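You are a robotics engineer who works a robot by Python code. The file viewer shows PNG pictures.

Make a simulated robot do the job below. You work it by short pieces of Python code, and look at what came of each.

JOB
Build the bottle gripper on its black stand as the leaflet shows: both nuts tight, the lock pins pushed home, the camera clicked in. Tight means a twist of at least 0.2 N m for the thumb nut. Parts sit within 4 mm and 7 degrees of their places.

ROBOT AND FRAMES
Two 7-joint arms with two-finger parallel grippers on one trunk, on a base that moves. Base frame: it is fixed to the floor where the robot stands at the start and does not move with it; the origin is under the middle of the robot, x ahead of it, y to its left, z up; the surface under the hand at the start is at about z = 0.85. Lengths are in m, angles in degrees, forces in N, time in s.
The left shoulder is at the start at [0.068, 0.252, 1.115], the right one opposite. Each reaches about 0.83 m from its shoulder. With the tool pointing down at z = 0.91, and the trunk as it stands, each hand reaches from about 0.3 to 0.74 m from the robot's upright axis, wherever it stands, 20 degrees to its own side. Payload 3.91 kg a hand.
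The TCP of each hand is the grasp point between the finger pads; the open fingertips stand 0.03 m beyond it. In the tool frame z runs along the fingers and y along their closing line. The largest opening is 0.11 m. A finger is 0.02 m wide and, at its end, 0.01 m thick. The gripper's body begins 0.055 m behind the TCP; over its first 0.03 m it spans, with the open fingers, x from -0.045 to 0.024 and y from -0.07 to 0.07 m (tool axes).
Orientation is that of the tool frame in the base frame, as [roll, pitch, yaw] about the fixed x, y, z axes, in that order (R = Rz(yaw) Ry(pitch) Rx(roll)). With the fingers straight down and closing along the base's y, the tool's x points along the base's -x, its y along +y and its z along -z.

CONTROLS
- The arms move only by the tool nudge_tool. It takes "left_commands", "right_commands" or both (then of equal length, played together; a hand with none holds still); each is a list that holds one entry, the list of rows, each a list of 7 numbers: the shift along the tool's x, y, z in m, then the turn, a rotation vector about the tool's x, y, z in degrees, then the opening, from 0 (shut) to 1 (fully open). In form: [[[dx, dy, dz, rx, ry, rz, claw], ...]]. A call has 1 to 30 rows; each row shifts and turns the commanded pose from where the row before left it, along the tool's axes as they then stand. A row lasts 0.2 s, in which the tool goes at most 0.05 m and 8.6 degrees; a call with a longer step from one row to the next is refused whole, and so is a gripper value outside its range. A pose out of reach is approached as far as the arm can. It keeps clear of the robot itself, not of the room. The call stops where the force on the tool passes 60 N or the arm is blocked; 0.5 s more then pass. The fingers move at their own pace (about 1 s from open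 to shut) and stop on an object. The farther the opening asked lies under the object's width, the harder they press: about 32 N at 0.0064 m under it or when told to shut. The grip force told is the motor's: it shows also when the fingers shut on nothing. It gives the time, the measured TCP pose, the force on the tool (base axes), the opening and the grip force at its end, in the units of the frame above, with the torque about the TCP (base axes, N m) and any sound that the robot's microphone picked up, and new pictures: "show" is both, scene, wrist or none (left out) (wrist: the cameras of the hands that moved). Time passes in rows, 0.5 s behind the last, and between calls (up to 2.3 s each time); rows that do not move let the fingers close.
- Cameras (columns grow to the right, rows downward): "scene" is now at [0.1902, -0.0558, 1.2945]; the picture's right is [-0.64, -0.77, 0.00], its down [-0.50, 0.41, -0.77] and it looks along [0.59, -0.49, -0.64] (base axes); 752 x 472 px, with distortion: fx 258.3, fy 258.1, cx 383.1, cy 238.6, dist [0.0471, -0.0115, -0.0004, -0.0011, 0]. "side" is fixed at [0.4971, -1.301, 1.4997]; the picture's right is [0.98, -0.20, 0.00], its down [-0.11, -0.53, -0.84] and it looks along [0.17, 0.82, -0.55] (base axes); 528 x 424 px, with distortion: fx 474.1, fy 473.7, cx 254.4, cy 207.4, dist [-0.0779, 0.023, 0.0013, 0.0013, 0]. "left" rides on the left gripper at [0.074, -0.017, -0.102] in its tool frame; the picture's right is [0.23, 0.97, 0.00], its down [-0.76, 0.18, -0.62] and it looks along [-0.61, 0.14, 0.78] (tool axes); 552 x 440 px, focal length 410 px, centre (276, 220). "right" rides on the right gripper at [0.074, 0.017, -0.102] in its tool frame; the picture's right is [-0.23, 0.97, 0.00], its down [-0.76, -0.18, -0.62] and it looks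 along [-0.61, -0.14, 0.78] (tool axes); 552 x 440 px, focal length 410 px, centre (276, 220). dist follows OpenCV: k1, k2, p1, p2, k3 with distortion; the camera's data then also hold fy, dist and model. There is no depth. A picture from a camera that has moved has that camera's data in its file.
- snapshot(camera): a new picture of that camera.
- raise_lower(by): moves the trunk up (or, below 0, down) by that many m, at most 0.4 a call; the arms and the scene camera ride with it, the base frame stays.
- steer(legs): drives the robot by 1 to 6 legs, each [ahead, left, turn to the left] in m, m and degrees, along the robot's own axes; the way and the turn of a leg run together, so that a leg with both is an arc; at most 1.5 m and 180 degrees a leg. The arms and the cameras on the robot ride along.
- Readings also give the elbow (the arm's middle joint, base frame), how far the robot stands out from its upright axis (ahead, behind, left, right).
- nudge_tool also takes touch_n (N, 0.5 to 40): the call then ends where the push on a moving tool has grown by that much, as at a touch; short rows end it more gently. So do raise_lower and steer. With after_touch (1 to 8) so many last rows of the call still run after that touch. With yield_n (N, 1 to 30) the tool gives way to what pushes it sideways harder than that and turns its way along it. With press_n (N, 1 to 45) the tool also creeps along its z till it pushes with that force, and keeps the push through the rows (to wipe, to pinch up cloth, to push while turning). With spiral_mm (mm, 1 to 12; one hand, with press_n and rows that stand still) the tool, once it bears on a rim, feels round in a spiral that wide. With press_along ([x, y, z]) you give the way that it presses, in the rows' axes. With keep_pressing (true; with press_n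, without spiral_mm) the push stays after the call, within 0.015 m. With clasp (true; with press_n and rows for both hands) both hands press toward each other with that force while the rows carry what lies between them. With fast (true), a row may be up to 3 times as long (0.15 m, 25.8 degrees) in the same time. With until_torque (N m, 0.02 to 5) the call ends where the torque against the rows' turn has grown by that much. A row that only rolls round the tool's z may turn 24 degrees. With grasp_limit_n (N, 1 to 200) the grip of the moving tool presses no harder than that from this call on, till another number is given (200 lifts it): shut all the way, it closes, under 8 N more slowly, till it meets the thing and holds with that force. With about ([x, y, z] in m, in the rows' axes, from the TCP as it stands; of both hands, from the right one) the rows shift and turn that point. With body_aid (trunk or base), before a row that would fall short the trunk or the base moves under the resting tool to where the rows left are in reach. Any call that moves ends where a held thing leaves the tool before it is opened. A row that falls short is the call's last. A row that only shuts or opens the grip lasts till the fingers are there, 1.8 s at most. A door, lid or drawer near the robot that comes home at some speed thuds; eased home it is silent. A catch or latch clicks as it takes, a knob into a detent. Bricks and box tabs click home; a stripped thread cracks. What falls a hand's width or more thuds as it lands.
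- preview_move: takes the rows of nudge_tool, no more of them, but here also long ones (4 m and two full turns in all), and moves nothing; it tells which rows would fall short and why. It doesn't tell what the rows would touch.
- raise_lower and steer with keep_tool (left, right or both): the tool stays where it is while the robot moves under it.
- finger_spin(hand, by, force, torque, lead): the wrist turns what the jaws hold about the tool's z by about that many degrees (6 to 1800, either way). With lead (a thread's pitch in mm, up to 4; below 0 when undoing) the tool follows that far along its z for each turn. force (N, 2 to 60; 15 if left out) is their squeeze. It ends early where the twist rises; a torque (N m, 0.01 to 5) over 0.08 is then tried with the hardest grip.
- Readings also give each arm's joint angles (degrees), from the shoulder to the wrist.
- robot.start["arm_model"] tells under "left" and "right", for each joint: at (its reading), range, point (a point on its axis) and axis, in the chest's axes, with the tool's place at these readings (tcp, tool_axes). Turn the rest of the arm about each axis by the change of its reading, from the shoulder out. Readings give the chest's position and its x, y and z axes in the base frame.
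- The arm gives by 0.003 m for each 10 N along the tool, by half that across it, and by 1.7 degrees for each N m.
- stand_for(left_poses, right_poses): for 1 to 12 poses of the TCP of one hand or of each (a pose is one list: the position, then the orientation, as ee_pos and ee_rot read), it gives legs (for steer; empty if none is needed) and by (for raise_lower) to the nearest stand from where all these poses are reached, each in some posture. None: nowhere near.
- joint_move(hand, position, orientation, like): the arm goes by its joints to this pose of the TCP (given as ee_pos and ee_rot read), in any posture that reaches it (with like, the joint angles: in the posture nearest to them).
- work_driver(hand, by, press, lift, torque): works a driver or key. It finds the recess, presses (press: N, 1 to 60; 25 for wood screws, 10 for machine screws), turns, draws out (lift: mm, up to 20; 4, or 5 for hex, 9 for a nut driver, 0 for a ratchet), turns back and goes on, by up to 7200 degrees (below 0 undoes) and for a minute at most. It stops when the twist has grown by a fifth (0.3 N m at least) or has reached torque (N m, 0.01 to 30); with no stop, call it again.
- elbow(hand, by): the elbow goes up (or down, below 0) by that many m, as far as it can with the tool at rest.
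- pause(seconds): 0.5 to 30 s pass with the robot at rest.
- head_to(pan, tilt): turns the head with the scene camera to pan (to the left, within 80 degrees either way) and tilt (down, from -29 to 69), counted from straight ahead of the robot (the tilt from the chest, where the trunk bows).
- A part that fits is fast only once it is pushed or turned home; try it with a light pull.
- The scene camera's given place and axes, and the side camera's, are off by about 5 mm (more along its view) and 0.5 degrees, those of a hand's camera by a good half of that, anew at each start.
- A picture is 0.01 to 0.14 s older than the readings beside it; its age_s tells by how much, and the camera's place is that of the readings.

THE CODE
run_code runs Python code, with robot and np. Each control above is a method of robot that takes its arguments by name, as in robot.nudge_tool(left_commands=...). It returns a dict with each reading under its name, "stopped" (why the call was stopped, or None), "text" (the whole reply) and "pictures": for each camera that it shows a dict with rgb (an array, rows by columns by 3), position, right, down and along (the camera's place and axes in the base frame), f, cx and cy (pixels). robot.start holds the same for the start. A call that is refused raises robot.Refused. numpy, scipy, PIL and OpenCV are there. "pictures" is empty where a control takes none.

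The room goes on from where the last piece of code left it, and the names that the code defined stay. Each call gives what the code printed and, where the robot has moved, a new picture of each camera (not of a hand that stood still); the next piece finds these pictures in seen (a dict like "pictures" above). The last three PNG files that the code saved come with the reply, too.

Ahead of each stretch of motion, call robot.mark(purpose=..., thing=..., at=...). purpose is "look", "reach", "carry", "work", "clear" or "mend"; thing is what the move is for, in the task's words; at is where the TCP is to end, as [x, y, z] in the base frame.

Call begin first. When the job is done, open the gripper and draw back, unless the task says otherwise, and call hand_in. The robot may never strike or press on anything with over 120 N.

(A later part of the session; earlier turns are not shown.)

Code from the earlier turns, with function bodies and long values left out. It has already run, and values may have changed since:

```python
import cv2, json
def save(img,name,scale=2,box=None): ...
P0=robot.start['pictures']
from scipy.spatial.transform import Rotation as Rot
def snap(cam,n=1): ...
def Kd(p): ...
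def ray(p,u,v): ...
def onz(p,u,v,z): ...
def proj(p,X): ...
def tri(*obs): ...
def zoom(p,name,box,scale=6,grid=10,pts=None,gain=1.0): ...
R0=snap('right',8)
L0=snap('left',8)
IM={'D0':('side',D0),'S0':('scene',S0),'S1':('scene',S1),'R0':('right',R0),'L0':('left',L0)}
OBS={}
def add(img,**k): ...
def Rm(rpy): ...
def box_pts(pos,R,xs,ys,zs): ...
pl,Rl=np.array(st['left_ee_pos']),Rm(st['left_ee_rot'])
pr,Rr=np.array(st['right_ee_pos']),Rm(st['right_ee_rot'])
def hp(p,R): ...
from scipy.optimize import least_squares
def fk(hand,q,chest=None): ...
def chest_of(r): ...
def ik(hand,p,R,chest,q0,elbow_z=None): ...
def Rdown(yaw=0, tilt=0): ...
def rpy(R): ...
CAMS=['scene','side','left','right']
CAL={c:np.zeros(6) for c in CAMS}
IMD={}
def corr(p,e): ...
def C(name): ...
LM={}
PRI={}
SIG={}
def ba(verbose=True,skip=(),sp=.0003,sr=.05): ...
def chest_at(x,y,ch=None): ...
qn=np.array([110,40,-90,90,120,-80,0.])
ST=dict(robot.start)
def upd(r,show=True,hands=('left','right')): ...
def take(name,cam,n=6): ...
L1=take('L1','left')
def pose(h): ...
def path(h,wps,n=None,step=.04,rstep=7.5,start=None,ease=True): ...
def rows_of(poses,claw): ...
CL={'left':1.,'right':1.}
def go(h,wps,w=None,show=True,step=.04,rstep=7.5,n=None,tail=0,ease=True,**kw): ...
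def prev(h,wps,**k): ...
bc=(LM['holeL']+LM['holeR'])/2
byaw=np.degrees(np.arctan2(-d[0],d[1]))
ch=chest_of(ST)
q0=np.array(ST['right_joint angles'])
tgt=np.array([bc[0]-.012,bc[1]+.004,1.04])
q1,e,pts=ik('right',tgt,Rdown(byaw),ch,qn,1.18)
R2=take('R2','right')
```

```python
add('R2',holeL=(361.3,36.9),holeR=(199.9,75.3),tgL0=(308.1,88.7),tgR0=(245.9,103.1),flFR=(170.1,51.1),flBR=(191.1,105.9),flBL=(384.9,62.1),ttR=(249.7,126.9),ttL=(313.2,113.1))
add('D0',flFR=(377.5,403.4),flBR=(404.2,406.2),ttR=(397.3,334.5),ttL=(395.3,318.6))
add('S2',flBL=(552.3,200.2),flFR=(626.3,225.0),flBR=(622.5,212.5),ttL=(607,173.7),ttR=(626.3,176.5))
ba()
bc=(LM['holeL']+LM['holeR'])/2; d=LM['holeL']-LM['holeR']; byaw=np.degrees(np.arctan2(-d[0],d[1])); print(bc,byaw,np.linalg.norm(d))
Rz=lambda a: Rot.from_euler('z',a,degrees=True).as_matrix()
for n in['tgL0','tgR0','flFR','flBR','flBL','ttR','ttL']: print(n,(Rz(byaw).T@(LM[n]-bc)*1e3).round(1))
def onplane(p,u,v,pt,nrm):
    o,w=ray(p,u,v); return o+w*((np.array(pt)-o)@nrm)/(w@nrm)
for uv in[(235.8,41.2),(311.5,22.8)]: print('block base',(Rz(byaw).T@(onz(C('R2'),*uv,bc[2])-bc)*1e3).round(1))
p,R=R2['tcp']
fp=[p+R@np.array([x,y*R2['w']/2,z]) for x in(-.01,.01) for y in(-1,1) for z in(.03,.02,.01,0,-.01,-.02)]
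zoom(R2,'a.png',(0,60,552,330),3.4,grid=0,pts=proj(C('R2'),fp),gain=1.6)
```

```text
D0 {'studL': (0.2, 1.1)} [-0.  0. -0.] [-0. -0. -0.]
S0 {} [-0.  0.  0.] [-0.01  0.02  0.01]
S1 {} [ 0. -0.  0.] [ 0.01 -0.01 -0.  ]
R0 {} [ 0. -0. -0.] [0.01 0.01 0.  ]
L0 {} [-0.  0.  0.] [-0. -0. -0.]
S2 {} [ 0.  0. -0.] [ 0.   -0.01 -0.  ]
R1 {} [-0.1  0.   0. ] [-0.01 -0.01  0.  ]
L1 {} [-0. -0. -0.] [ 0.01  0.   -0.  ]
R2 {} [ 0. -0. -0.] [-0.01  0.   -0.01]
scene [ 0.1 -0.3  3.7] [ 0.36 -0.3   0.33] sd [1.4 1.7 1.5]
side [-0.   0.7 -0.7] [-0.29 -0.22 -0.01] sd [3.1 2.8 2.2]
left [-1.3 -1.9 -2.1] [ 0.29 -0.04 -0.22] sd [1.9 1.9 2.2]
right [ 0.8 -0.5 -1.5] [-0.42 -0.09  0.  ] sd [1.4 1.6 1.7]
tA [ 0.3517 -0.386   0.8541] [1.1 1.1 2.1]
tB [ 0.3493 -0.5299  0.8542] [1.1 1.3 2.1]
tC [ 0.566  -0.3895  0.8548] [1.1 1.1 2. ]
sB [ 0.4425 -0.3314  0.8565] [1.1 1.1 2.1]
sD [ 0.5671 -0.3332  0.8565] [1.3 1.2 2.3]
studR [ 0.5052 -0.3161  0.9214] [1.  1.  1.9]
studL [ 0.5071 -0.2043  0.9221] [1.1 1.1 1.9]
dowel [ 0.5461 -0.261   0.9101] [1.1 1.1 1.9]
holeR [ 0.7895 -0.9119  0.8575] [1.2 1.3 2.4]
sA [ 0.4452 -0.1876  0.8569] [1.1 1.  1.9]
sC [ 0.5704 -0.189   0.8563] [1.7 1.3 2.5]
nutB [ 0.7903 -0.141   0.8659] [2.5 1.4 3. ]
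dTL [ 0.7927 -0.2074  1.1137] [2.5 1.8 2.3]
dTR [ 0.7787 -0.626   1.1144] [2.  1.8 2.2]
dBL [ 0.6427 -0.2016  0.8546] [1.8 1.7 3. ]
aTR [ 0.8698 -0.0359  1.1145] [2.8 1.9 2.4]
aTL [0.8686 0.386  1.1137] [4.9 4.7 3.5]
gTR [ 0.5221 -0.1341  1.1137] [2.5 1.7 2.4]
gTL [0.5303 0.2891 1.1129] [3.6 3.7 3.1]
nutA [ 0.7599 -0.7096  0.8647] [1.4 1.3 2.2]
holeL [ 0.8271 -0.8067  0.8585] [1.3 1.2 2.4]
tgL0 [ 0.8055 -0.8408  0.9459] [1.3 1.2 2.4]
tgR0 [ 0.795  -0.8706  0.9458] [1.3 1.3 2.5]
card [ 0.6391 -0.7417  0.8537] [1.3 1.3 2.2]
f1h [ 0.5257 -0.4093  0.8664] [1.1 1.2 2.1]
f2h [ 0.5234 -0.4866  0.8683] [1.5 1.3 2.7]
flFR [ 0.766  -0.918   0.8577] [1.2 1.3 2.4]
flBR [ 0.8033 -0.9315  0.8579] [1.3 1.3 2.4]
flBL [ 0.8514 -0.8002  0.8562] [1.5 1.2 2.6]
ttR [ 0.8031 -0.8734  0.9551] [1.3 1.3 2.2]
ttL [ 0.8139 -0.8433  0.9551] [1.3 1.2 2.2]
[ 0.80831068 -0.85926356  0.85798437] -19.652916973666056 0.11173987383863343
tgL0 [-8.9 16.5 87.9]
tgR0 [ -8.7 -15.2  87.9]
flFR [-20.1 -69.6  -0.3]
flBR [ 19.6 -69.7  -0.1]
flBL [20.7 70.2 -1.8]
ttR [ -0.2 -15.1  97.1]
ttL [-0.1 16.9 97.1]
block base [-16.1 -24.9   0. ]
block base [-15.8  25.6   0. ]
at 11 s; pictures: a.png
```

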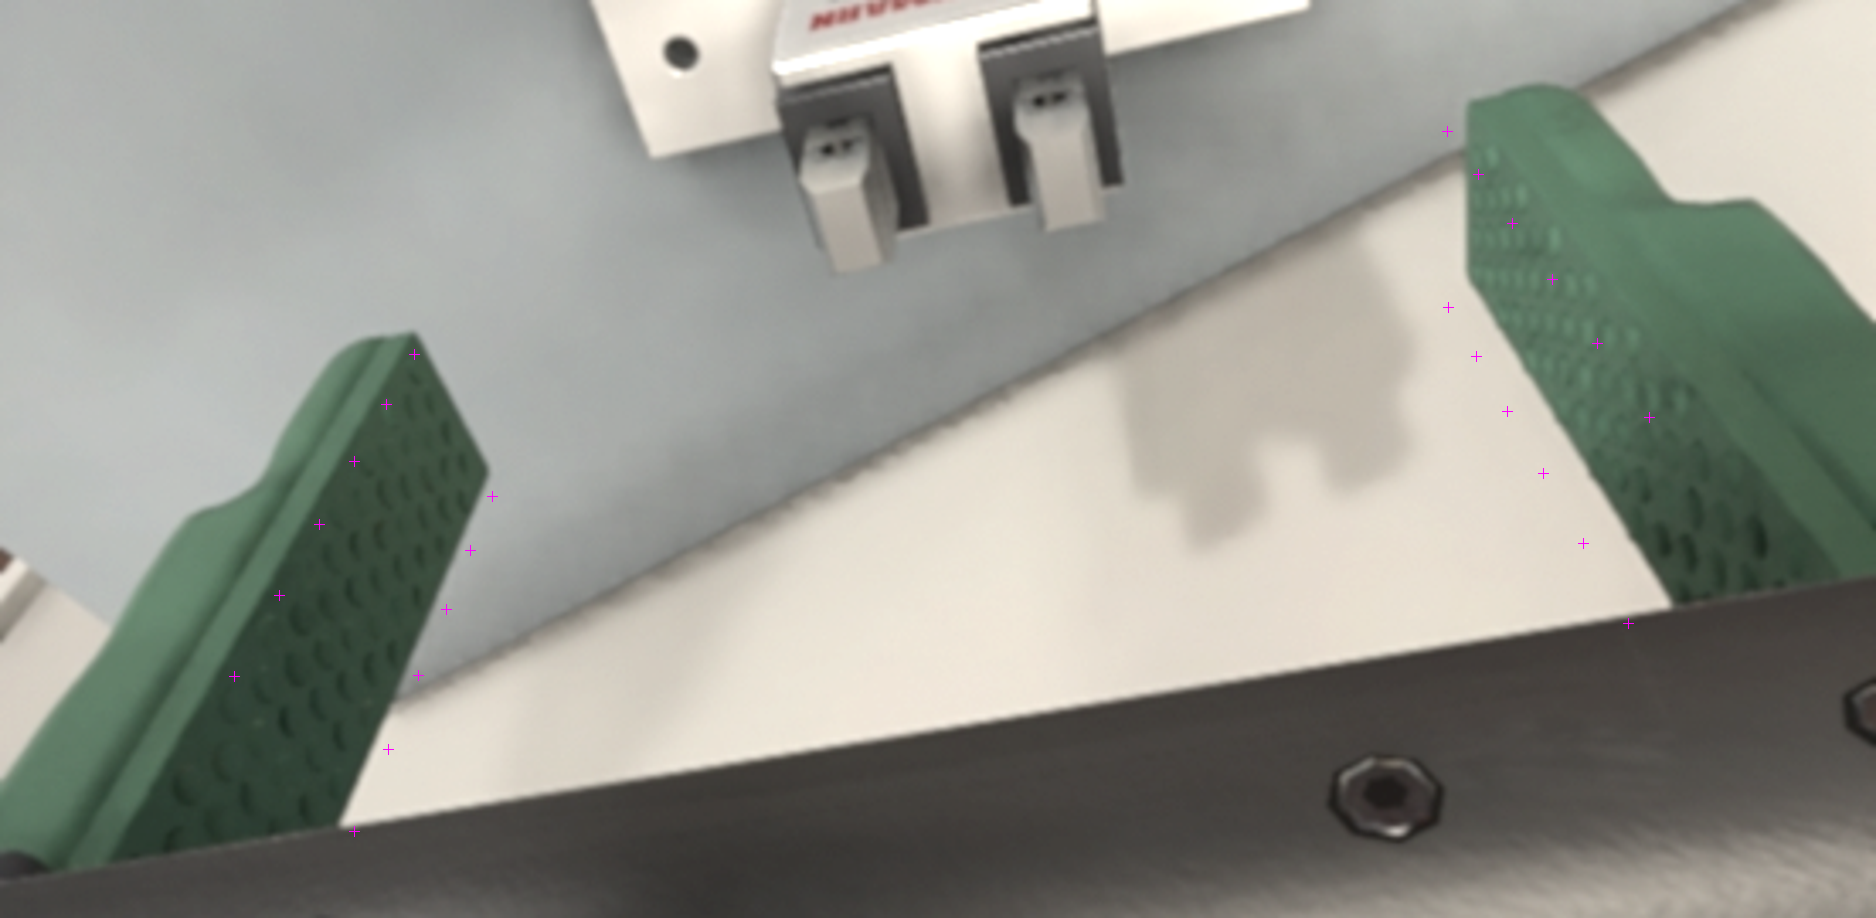

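```python
from scipy.ndimage import map_coordinates, gaussian_filter
def edge(p,a,b,half=3.,n=None,trim=.12,ret=False):
    img=(p['rgb'] if isinstance(p,dict) else p).astype(float)
    a=np.array(a,float);b=np.array(b,float);L=np.linalg.norm(b-a);t=(b-a)/L;nn=np.array([-t[1],t[0]])
    n=n or max(6,int(L)); s=np.arange(-half,half+.01,.1); P=[]
    for f in np.linspace(trim,1-trim,n):
        c=a+(b-a)*f; q=c+s[:,None]*nn
        pr=np.stack([np.mean([map_coordinates(img[...,k],[q[:,1]+o*t[1],q[:,0]+o*t[0]],order=1,mode='nearest') for o in(-1,0,1)],0) for k in range(3)],1)
        g=np.linalg.norm(gaussian_filter(pr,(5,0),order=(1,0),mode='nearest'),axis=1)
        k=g.argmax(); m=(g>.7*g[k])&(abs(s-s[k])<1.5); w=g[m]-.7*g[k]
        P.append(c+nn*((s[m]*w).sum()/(w.sum()+1e-12)))
    P=np.array(P); x=(P-a)@t;y=(P-a)@nn
    co=least_squares(lambda c:c[0]+c[1]*x/L-y,[np.median(y),0],loss='cauchy',f_scale=.25).x
    A=a+nn*co[0];B=b+nn*(co[0]+co[1])
    return (A,B,P) if ret else (A,B)
def isect(l,m):
    h=lambda p:np.r_[p,1]; x=np.cross(np.cross(h(l[0]),h(l[1])),np.cross(h(m[0]),h(m[1]))); return (x[:2]/x[2]).round(2)
zoom(L1,'a.png',(100,150,552,400),4,grid=20,gain=2)
zoom(R2,'b.png',(60,270,440,370),5,grid=20,gain=2.5)
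print(edge(R2,(121.6,157.1),(143.6,198)),edge(R2,(143.6,198),(99.8,301.9)),edge(R2,(431.3,89.8),(431.3,139.5)),edge(R2,(431.3,139.5),(491.6,237.7)))
```

```text
(array([121.77913606, 157.0036432 ]), array([143.68976392, 197.95171623])) (array([143.7975059 , 198.08326043]), array([ 99.51887647, 301.78148979])) (array([430.69080835,  89.8       ]), array([431.03963123, 139.5       ])) (array([430.58288589, 139.94034604]), array([491.97154734, 237.47185026]))
at 11 s; pictures: a.png, b.png
```

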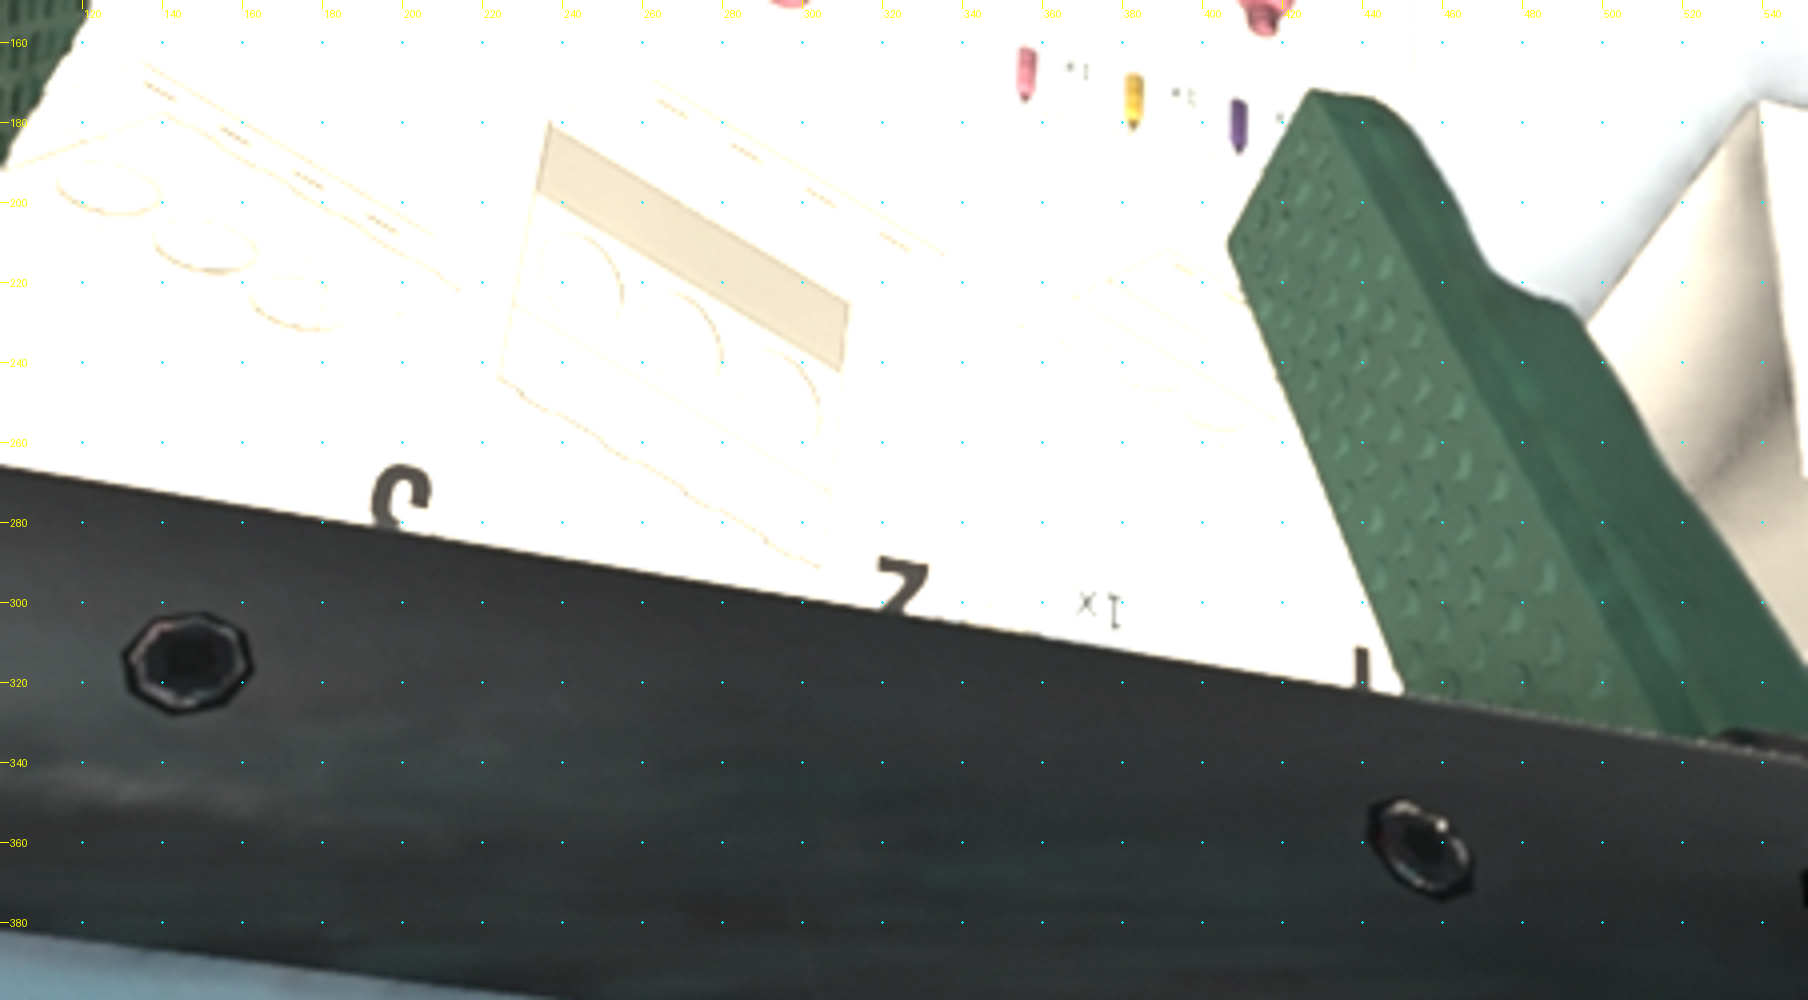

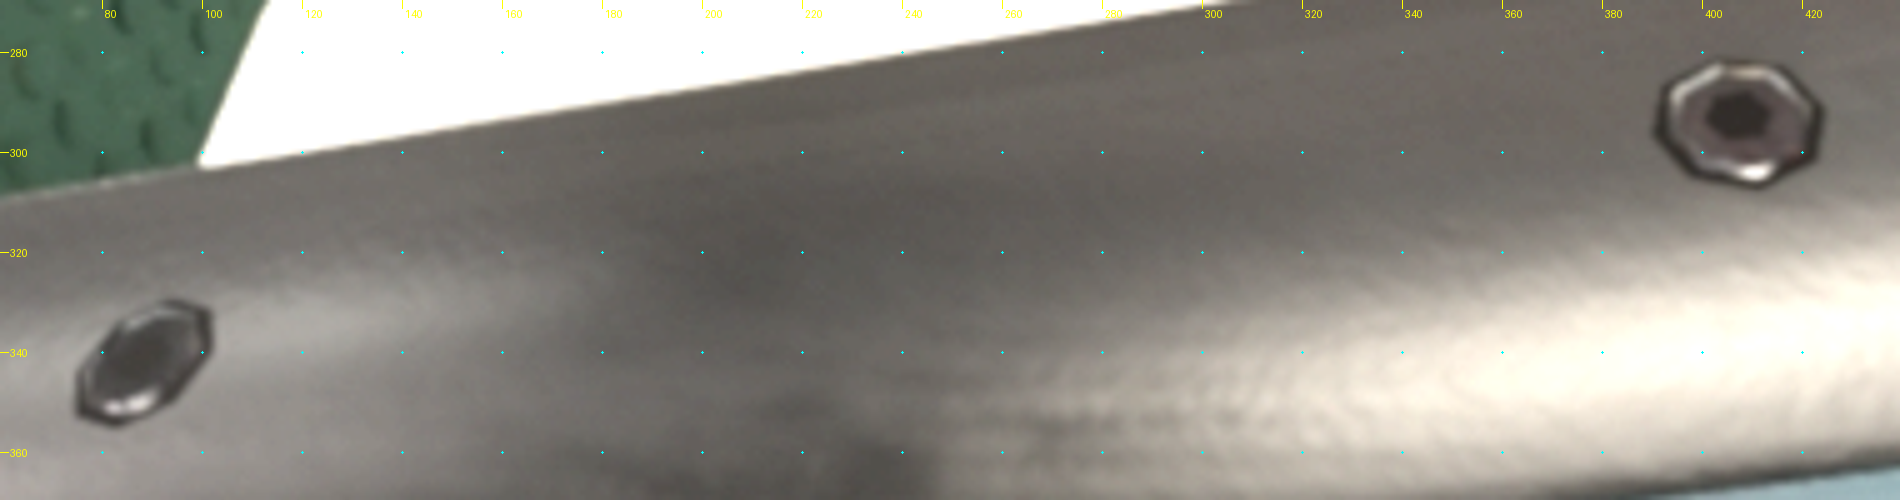

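```python
for n in['R1','R2','L1']:
    p=IM[n][1];t,R=p['tcp']; print(n,(R.T@(p['position']-t)).round(4),(R.T@np.array([p['right'],p['down'],p['along']]).T).T.round(4).tolist())
print(R0['position'],P0['right']['position'],seen['right']['position'],R2['position'])
r=robot.snapshot(camera='right'); print({k:v for k,v in r.items() if k!='pictures'})
```

```text
R1 [ 0.0741  0.0172 -0.1014] [[-0.2262, 0.9741, -0.001], [-0.761, -0.1773, -0.624], [-0.608, -0.1405, 0.7814]]
R2 [ 0.0733  0.0179 -0.1005] [[-0.2285, 0.9736, -0.0019], [-0.7603, -0.1796, -0.6243], [-0.6081, -0.1412, 0.7811]]
L1 [ 0.0746 -0.0172 -0.1021] [[0.2282, 0.9735, 0.0008], [-0.7601, 0.1787, -0.6248], [-0.6085, 0.142, 0.7808]]
[ 0.2345 -0.4     1.2348] [ 0.2345 -0.4     1.2348] [ 0.7327 -0.8141  1.1414] [ 0.7327 -0.8141  1.1414]
{'stopped': None, 'text': 'taken', 'taken': ''}
at 11 s; pictures: none, as the robot has not moved
```

```python
def nomcam(h):
    s=1 if h=='right' else -1
    R=np.array([[-.2272*s,.9738,0],[-.7606,-.1776*s,-.6243],[-.6080,-.1418*s,.7812]]).T;u,_,vt=np.linalg.svd(R);R=u@vt
    return dict(position=np.array([.0739,.0172*s,-.1017]),right=R[:,0],down=R[:,1],along=R[:,2],f=410.4,cx=276.,cy=220.)
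def axes(p):
    R=np.array([p['right'],p['down'],p['along']],float).T;u,_,vt=np.linalg.svd(R);return u@vt
def fuse(h,p):
    if 'fused' in p: return
    n=nomcam(h);t,R=p['tcp'];R2_=axes(p)@axes(n).T
    Rf=Rot.from_matrix([R,R2_]).mean().as_matrix()
    t2=np.array(p['position'])-Rf@n['position'];tf=(t+t2)/2
    p['fused']=(t,t2);p['tcp']=(tf,Rf);p['position']=tf+Rf@n['position'];p['right'],p['down'],p['along']=(Rf@axes(n)).T
R0['tcp']=(pr,Rr);L0['tcp']=(pl,Rl)
for n,(c,p) in IM.items():
    if c in('left','right'): fuse(c,p)
def take(name,cam,n=6):
    p=snap(cam,n); IM[name]=(cam,p)
    if cam in('left','right'):
        p['tcp']=pose(cam); p['w']=ST[cam+'_grip_width']; fuse(cam,p)
    return p
def TC(h): return corr(nomcam(h),CAL[h])
# tool features: (hand,kind,sx,sy,w,uv)
TF=[('right','tip',1,-1,.11,(121.7,157.0)),('right','tip',-1,-1,.11,(143.8,198.1)),('right','edge',-1,-1,.11,(99.5,301.8)),
('right','tip',1,1,.11,(430.8,89.6)),('right','tip',-1,1,.11,(431.0,140.5)),('right','edge',-1,1,.11,(492.0,237.5)),
('right','screw',1,-1,0,(88.5,342.1)),('right','screw',1,1,0,(407.5,294.1)),('left','screw',1,-1,0,(146.5,315.3)),('left','screw',1,1,0,(454.8,361.5))]
e1=edge(L1,(427,171.8),(406.2,210.3));e2=edge(L1,(406.2,210.3),(450.5,322));e3=edge(L0,(122.5,104.3),(122.7,152.5));e4=edge(L0,(122.7,152.5),(59.5,256.5))
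TF+=[('left','tip',1,1,.11,tuple(e1[0])),('left','tip',-1,1,.11,tuple(isect(e1,e2))),('left','edge',-1,1,.11,tuple(e2[1])),('left','tip',1,-1,.11,tuple(e3[0])),('left','tip',-1,-1,.11,tuple(isect(e3,e4))),('left','edge',-1,-1,.11,tuple(e4[1]))]
TP=np.array([.01,.03,0,.022,.025,-.062]); TP0=TP.copy(); TPS=np.array([.0005,.0005,.0005,.005,.005,.005])
NC={h:(nomcam(h)['position'],axes(nomcam(h))) for h in('left','right')}
def toolres(cal,tp):
    out=[];cc={}
    for h in('left','right'):
        o,R=NC[h];e=cal[CAMS.index(h)];cc[h]=(o+R@e[:3],R@Rot.from_rotvec(e[3:]).as_matrix())
    for h,kind,sx,sy,w,uv in TF:
        o,R=cc[h]
        def pj(X): Xc=R.T@(np.array(X)-o); return Xc[:2]/Xc[2]*410.4+[276,220]
        y=sy*(w/2+tp[2])
        if kind=='tip': out+=list(pj([sx*tp[0],y,tp[1]])-uv)
        elif kind=='screw': out+=list(pj([tp[3],sy*tp[4],tp[5]])-uv)
        else:
            a=pj([sx*tp[0],y,.03]);b=pj([sx*tp[0],y,-.02]);t=(b-a)/np.linalg.norm(b-a);out.append((np.array(uv)-a)@[-t[1],t[0]])
    return np.array(out)
from scipy.sparse import lil_matrix
def ba(verbose=True,skip=(),sp=.0004,sr=.05,only=None):
    global TP
    names=[n for n,o in OBS.items() if (len(o)>1 or n in PRI) and n not in skip]
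    ims=[i for i in IM if any(i in OBS[n] for n in names)]
    X0=[]
    for n in names:
        if n in LM: X0.append(LM[n])
        elif len(OBS[n])>1: X0.append(tri(*[(C(i),*uv) for i,uv in OBS[n].items()])[0])
        else:
            i,uv=list(OBS[n].items())[0]; X0.append(onz(C(i),*uv,PRI[n][0][2]))
    x0=np.concatenate([np.concatenate([CAL[c] for c in CAMS]),TP,np.ravel([IMD.get(i,np.zeros(6)) for i in ims]),np.ravel(X0)])
    B=30;N=B+6*len(ims)
    sg={c:np.array([.004,.004,.007,*[np.radians(.45)]*3])*(1 if c in('scene','side') else .6) for c in CAMS}
    si=np.array([sp]*3+[np.radians(sr)]*3); mul={'side':.05,'scene':1.5,'left':1,'right':1}
    dat=[]
    for i in ims:
        idx=[k for k,n in enumerate(names) if i in OBS[n]]
        p=IM[i][1];K,d=Kd(p)
        xy=cv2.undistortPoints(np.array([[OBS[names[k]][i]] for k in idx],float),K,d)[:,0]
        dat.append((idx,xy,axes(p),np.array(p['position']),p['f'],np.array([SIG.get(names[k],.4) for k in idx])))
    def f(x,rep=False):
        cal=x[:24].reshape(4,6);tp=x[24:30];di=x[B:N].reshape(-1,6);X=x[N:].reshape(-1,3)
        e=[(cal[k]/sg[c]) for k,c in enumerate(CAMS)]+[(tp-TP0)/TPS,toolres(cal,tp)/.5]
        if rep: print('tool',toolres(cal,tp).round(1),(tp*1e3).round(2))
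        for j,i in enumerate(ims):
            idx,xy,R,o,ff,s=dat[j]; c=IM[i][0]
            ee=cal[CAMS.index(c)]+di[j]
            Xc=(X[idx]-o-R@ee[:3])@(R@cv2.Rodrigues(ee[3:])[0])
            res=(Xc[:,:2]/Xc[:,2:]-xy)*ff
            if rep:
                bad={names[k]:tuple(float(a) for a in r_.round(1)) for k,r_ in zip(idx,res) if abs(r_).max()>.9}
                if bad or j>=len(ims)-2: print(i,bad,(di[j][:3]*1e3).round(1),np.degrees(di[j][3:]).round(2))
            e+= [(res/s[:,None]).ravel(),di[j]/(si*mul[c])]
        for k,n in enumerate(names):
            if n in PRI: e.append((X[k]-PRI[n][0])/PRI[n][1])
        return np.concatenate(e)
    s=least_squares(f,x0,x_scale=1e-3,loss='soft_l1',f_scale=2.,max_nfev=15)
    x=s.x
    for k,c in enumerate(CAMS): CAL[c]=x[6*k:6*k+6]
    TP=x[24:30]
    for j,i in enumerate(ims): IMD[i]=x[B+6*j:B+6+6*j]
    X=x[N:].reshape(-1,3)
    sd=np.sqrt(np.diag(np.linalg.pinv(s.jac.T@s.jac)))
    for k,n in enumerate(names): LM[n]=X[k]
    if verbose:
        f(x,True)
        for k,c in enumerate(CAMS): print(c,(CAL[c][:3]*1e3).round(1),np.degrees(CAL[c][3:]).round(2),'sd',(sd[6*k:6*k+3]*1e3).round(1))
        for k,n in enumerate(names):
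            if only is None or n in only: print(n,X[k].round(4),(sd[N+3*k:][:3]*1e3).round(1))
ba()
bc=(LM['holeL']+LM['holeR'])/2; d=LM['holeL']-LM['holeR']; byaw=np.degrees(np.arctan2(-d[0],d[1])); print(bc,byaw,np.linalg.norm(d))
```

```text
tool [ 0.2  0.2  0.  -0.1  0.   0.4  0.3  0.1 -0.2 -0.3 -0.1 -0.  -0.1  0.
 -0.1 -0.1 -0.1  0.1  0.2 -0.4 -0.  -0.1  0.1  0.1 -0.  -0.2  0.5  0.2] [  9.54  29.79   0.77  23.05  25.34 -63.93]
D0 {'studL': (0.3, 1.1)} [ 0.  0. -0.] [-0. -0.  0.]
L1 {} [-0.1 -0.   0. ] [ 0.   -0.01 -0.  ]
R2 {} [ 0.2 -0.3 -0.1] [ 0.01  0.01 -0.01]
scene [-0.6 -1.   3.8] [ 0.41 -0.27  0.35] sd [1.1 1.3 1.3]
side [ 1.7  0.6 -2.1] [-0.27 -0.23 -0.01] sd [2.9 2.6 1.9]
left [-0.2 -0.4 -2.3] [ 0.34  0.03 -0.44] sd [0.2 0.4 1.3]
right [0.5 2.8 0.1] [-0.16  0.05  0.09] sd [0.2 0.4 1.2]
tA [ 0.3529 -0.3858  0.8544] [0.8 0.6 1.7]
tB [ 0.3504 -0.5297  0.8544] [0.8 0.7 1.6]
tC [ 0.5671 -0.3893  0.8551] [0.9 0.6 1.5]
sB [ 0.4437 -0.3311  0.857 ] [0.9 0.6 1.6]
sD [ 0.5683 -0.3329  0.8567] [1.1 0.7 1.7]
studR [ 0.5064 -0.3159  0.9218] [0.8 0.5 1.4]
studL [ 0.5085 -0.204   0.9225] [0.9 0.6 1.5]
dowel [ 0.5474 -0.2608  0.9105] [0.9 0.6 1.5]
holeR [ 0.791  -0.9128  0.858 ] [0.8 0.8 1.8]
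sA [ 0.4464 -0.1872  0.8575] [0.9 0.6 1.5]
sC [ 0.5705 -0.1887  0.8577] [1.1 0.8 1.7]
nutB [ 0.7925 -0.1401  0.8653] [2.  0.8 2.3]
dTL [ 0.7938 -0.2072  1.1145] [2.4 1.5 1.9]
dTR [ 0.7801 -0.6264  1.1151] [1.8 1.5 1.8]
dBL [ 0.643  -0.2012  0.8556] [1.5 1.4 2.7]
aTR [ 0.8707 -0.0359  1.1153] [2.8 1.8 2. ]
aTL [0.8694 0.3862 1.1148] [4.7 4.6 3.3]
gTR [ 0.5231 -0.1338  1.1144] [2.4 1.5 2.1]
gTL [0.5311 0.2895 1.1138] [3.5 3.6 2.9]
nutA [ 0.7614 -0.71    0.8651] [1.  0.7 1.7]
holeL [ 0.8287 -0.8074  0.859 ] [0.9 0.6 1.8]
tgL0 [ 0.8074 -0.8421  0.9462] [0.9 0.6 1.7]
tgR0 [ 0.7968 -0.872   0.9462] [0.9 0.7 1.8]
card [ 0.6405 -0.742   0.8544] [1.  0.7 1.7]
f1h [ 0.5268 -0.4091  0.8668] [0.9 0.6 1.6]
f2h [ 0.5244 -0.4864  0.8686] [1.2 0.8 2. ]
flFR [ 0.7675 -0.919   0.8583] [0.8 0.8 1.8]
flBR [ 0.8048 -0.9323  0.8584] [0.9 0.8 1.8]
flBL [ 0.853  -0.8009  0.8568] [1.  0.6 2. ]
ttR [ 0.8048 -0.8747  0.9559] [0.9 0.7 1.7]
ttL [ 0.8156 -0.8446  0.9559] [0.9 0.6 1.7]
[ 0.80983291 -0.86010942  0.85850954] -19.660955323646398 0.11186871844133404
at 11 s; pictures: none, as the robot has not moved
```

```python
def go2(L,R,wl=None,wr=None,step=.04,rstep=7.5,show=True,n=None,**kw):
    if wl is not None: CL['left']=min(1,wl/.11)
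    if wr is not None: CL['right']=min(1,wr/.11)
    n=n or max(len(path('left',L,step=step,rstep=rstep)),len(path('right',R,step=step,rstep=rstep)))-1
    a=rows_of(path('left',L,n=n,step=step,rstep=rstep),CL['left']);b=rows_of(path('right',R,n=n,step=step,rstep=rstep),CL['right'])
    return upd(robot.nudge_tool(left_commands=[a],right_commands=[b],**kw),show)
def grip(h,w,show=True,**kw):
    CL[h]=min(1,w/.11); return upd(robot.nudge_tool(**{h+'_commands':[[[0,0,0,0,0,0,CL[h]]]]},**kw),show,(h,))
G=[bc[0],bc[1],.918]
robot.mark(purpose="reach",thing="gripper body",at=[float(a) for a in G])
r=go2([([.70,-.10,1.19],Rdown(-25))],[([bc[0],bc[1],.995],Rdown(byaw)),(G,Rdown(byaw))],wl=.05,wr=.074)
print(G,byaw)
R3=take('R3','right');L2=take('L2','left')
zoom(R3,'a.png',(80,0,480,300),4,grid=20,gain=1.2)
```

```text
time: 13.7
left_ee_pos: [0.699, -0.0997, 1.1904]
left_ee_rot: [179.9, 0.0, 154.7]
left_ft_force: [0.1, -0.7, 0.8]
left_moment: [0.0, -0.02, 0.03]
left_grip_width: 0.0499
left_finger_force: 0.0
left_joint angles: [148.1, 43.0, -88.8, 79.7, 108.5, -114.4, 16.0]
left_elbow: [0.4757, 0.0602, 1.2462]
right_ee_pos: [0.8111, -0.8601, 0.9183]
right_ee_rot: [179.9, 0.1, 160.4]
right_ft_force: [0.4, 0.5, -0.4]
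right_moment: [0.02, 0.02, 0.01]
right_grip_width: 0.0741
right_finger_force: 0.1
right_joint angles: [119.3, 43.5, -93.0, 49.0, 92.1, -88.2, 24.7]
right_elbow: [0.5, -0.8557, 1.115]
left joints allow a turn about the tool's z of: [180.0, -160.0]
right joints allow a turn about the tool's z of: [140.0, -190.0]
trunk travel left (down, up): [-0.379, 0.135]
robot x, y, heading: [0.1701, -0.3957, -0.4]
chest position: [0.224, -0.3977, 1.1236]
[np.float64(0.8098329138937412), np.float64(-0.860109416564484), 0.918] -19.660955323646398
at 14 s; pictures: scene, right, left, side, a.png
```

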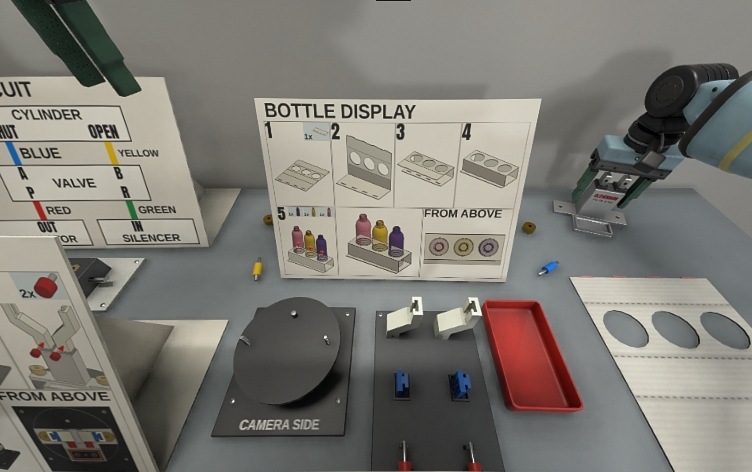

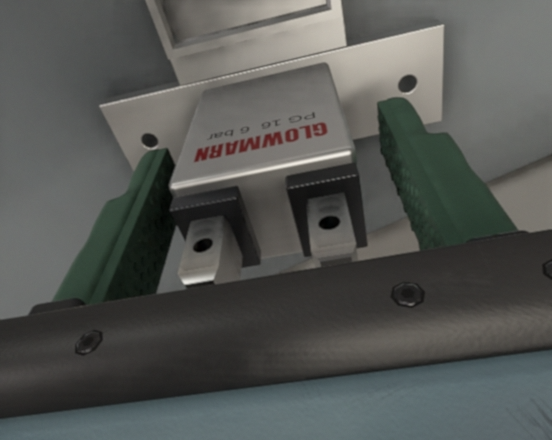

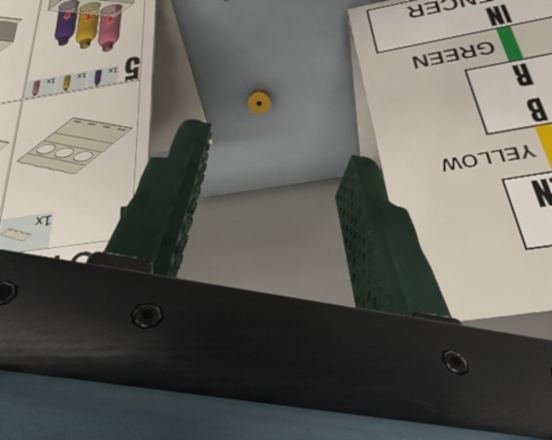

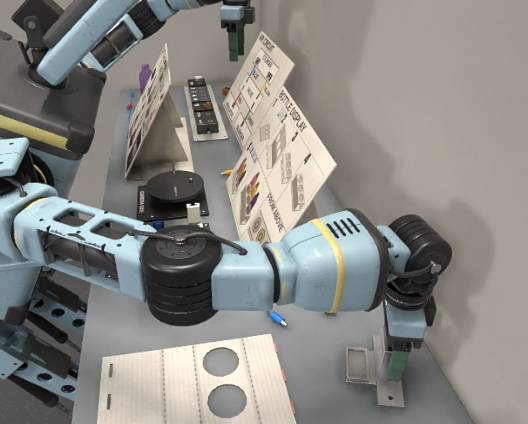

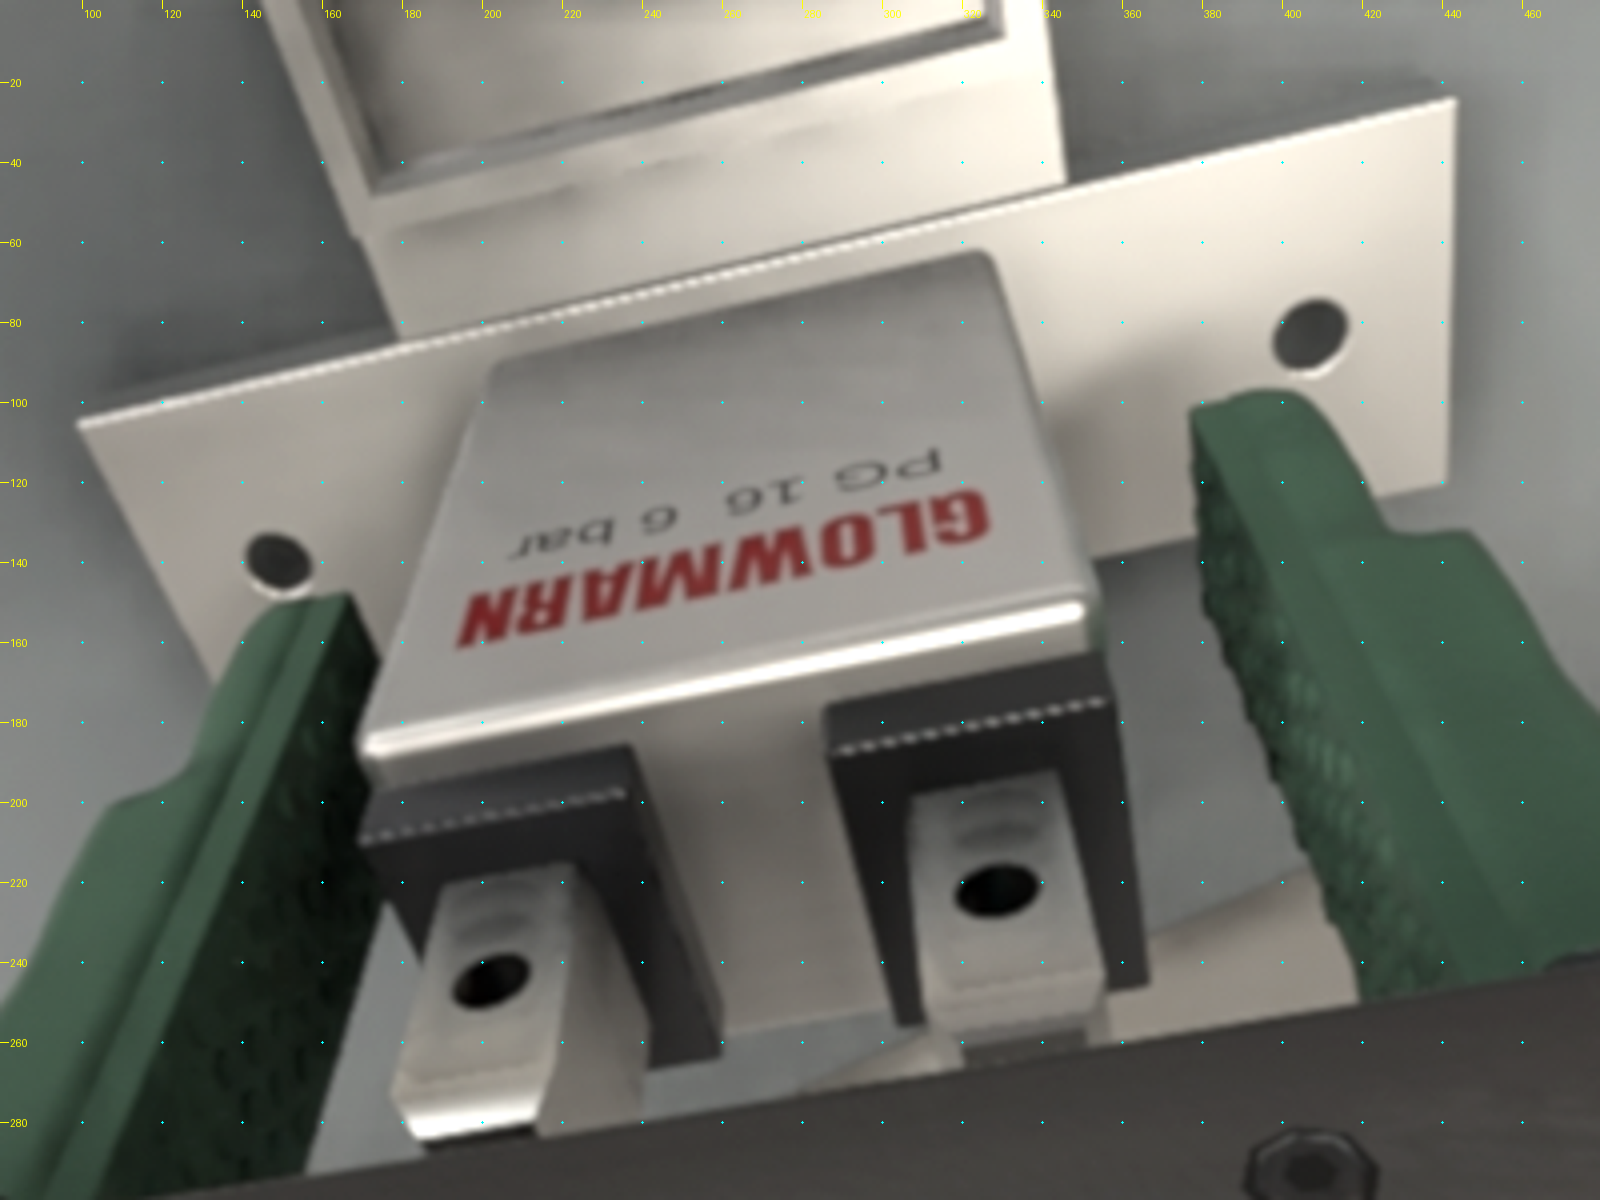

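```python
def blob(p,u,v,r=6,dark=True,frac=.5):
    g=p['rgb'].astype(float).mean(2);u0,v0=int(round(u)),int(round(v))
    w=g[max(0,v0-r):v0+r+1,u0-r:u0+r+1];yy,xx=np.mgrid[max(0,v0-r):v0+r+1,u0-r:u0+r+1]
    m=(xx-u)**2+(yy-v)**2<=r*r; ring=m&((xx-u)**2+(yy-v)**2>(r-1.5)**2)
    bg=np.median(w[ring]); a=(bg-w if dark else w-bg)*m; a=np.clip(a-frac*.6*a.max(),0,.4*a.max())
    return (round(float((a*xx).sum()/a.sum()),2),round(float((a*yy).sum()/a.sum()),2))
add('R3',holeL=(407.0,83.7),holeR=(149.3,140.3),tgL0=(328.5,222.0),tgR0=(202.3,244.8),flFR=(98.8,105.3),flBL=(441.5,120.3))
add('L2',nutB=blob(L2,259,103,7)); print(OBS['nutB'])
ba(only=['holeL','holeR','tgL0','tgR0','ttL','ttR','nutB','nutA','studL','studR'])
bc=(LM['holeL']+LM['holeR'])/2; d=LM['holeL']-LM['holeR']; byaw=np.degrees(np.arctan2(-d[0],d[1])); print(bc,byaw,np.linalg.norm(d),R3['tcp'][0])
B=lambda X:(Rz(byaw).T@(X-bc)*1e3).round(1)
for n in['tgL0','tgR0','ttR','ttL']: print(n,B(LM[n]))
c=C('R3');ex=Rz(byaw)[:,0];zz=lambda x,y:(80+x/4-.5,y/4-.5)
for n,uv in dict(tb1=(910,795),tb2=(1060,770),tb3=(443,885),tb4=(575,862),tch=(393,1093),tch2=(550,1068)).items(): print(n,B(onplane(c,*zz(*uv),LM['tgL0'],ex)))
zj=onplane(c,*zz(1060,770),LM['tgL0'],ex)[2]
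for n,uv in dict(j1=(828,755),j2=(1113,698),j3=(1150,987),j4=(897,1026),j5=(360,843),j6=(630,793),j7=(722,1056)).items(): print(n,B(onz(c,*zz(*uv),zj)))
for n,uv in dict(h1=(1272,345),h2=(1349,328)).items(): print(n,B(onz(c,*zz(*uv),bc[2])))
print('cradle',B(tri((c,*zz(372,195)),(C('R2'),219.8,13.2),(C('D0'),366.5,378.5))[0]))
for uv in[(347.5,347.8),(364.7,349),(366.5,378.5),(347.8,376.8)]: print(B(onz(C('D0'),*uv,bc[2]+.004)))
robot.mark(purpose="reach",thing="gripper body",at=[float(a) for a in G])
r=grip('right',0.0)
R4=take('R4','right')
zoom(R4,'a.png',(80,0,480,300),4,grid=20,gain=1.2)
```

```text
{'L0': (123.3, 251.5), 'S2': (268.4, 218.2), 'L2': (258.74, 103.04)}
tool [ 0.2  0.2 -0.  -0.1  0.   0.4  0.2  0.  -0.3 -0.3 -0.1 -0.  -0.  -0.
 -0.  -0.1 -0.1  0.1  0.2 -0.4 -0.1 -0.1  0.1  0.1 -0.1 -0.2  0.5  0.2] [  9.53  30.1    0.73  23.05  25.33 -63.57]
D0 {'studL': (0.2, 1.1)} [ 0.  0. -0.] [-0. -0.  0.]
R3 {} [-0.1  0.1 -0.1] [ 0.01 -0.02  0.01]
L2 {} [0.1 0.1 0. ] [-0.01  0.01  0.  ]
scene [-0.2 -1.4  4.3] [ 0.35 -0.33  0.38] sd [1.1 1.3 1.3]
side [ 2.9  1.4 -3. ] [-0.25 -0.26  0.06] sd [2.9 2.5 1.8]
left [-0.2 -0.6 -2. ] [ 0.32  0.03 -0.44] sd [0.2 0.4 1.2]
right [0.5 2.5 0.4] [-0.17  0.05  0.1 ] sd [0.2 0.4 1.2]
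studR [ 0.5067 -0.3158  0.9213] [0.8 0.5 1.4]
studL [ 0.5087 -0.2039  0.9222] [0.8 0.5 1.5]
holeR [ 0.7918 -0.9131  0.8565] [0.7 0.6 1.5]
nutB [ 0.7922 -0.14    0.8653] [1.3 0.6 1.9]
nutA [ 0.7622 -0.71    0.8638] [0.9 0.7 1.5]
holeL [ 0.8294 -0.8074  0.8575] [0.8 0.5 1.5]
tgL0 [ 0.8083 -0.8422  0.9445] [0.7 0.5 1.3]
tgR0 [ 0.7976 -0.8724  0.9444] [0.7 0.6 1.3]
ttR [ 0.8056 -0.8749  0.9544] [0.7 0.6 1.4]
ttL [ 0.8165 -0.8447  0.9544] [0.8 0.5 1.5]
[ 0.81063584 -0.8602403   0.8569593 ] -19.563922184742463 0.11226128574288138 [ 0.81097996 -0.85926618  0.91791574]
tgL0 [-8.3 16.2 87.6]
tgR0 [ -8.2 -15.8  87.4]
ttR [  0.2 -15.5  97.5]
ttL [ 0.3 16.6 97.4]
tb1 [-8.3 11.7 76.4]
tb2 [-8.3 21.6 76.8]
tb3 [ -8.3 -20.8  76.5]
tb4 [ -8.3 -11.3  76.7]
tch [ -8.3 -20.7  96.1]
tch2 [ -8.3 -10.9  96.3]
j1 [-12.9   7.2  76.8]
j2 [-13.   25.5  76.8]
j3 [12.2 25.5 76.8]
j4 [11.8  7.  76.8]
j5 [-13.2 -24.8  76.8]
j6 [-13.   -6.   76.8]
j7 [11.8 -6.3 76.8]
h1 [ 0.2 52.4  0. ]
h2 [ 0.2 60.1  0. ]
cradle [-35.5 -29.5   4.7]
[-64.   30.3   4. ]
[-35.   31.4   4. ]
[-35.1 -28.8   4. ]
[-64.7 -29.2   4. ]
time: 14.6
right_ee_pos: [0.8099, -0.8592, 0.9178]
right_ee_rot: [179.9, -0.3, 160.6]
right_ft_force: [2.1, -0.1, -0.5]
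right_mean force: [0.56, -0.27, 0.15]
right_moment: [-0.04, 0.21, 0.04]
right_grip_width: 0.052
right_finger_force: 32.3
right_joint angles: [119.2, 43.1, -92.9, 48.3, 92.1, -88.6, 24.4]
right_elbow: [0.5018, -0.8536, 1.112]
right joints allow a turn about the tool's z of: [140.0, -190.0]
trunk travel left (down, up): [-0.379, 0.135]
robot x, y, heading: [0.1702, -0.3957, -0.4]
chest position: [0.2243, -0.3979, 1.1236]
at 15 s; pictures: scene, right, side, a.png
```

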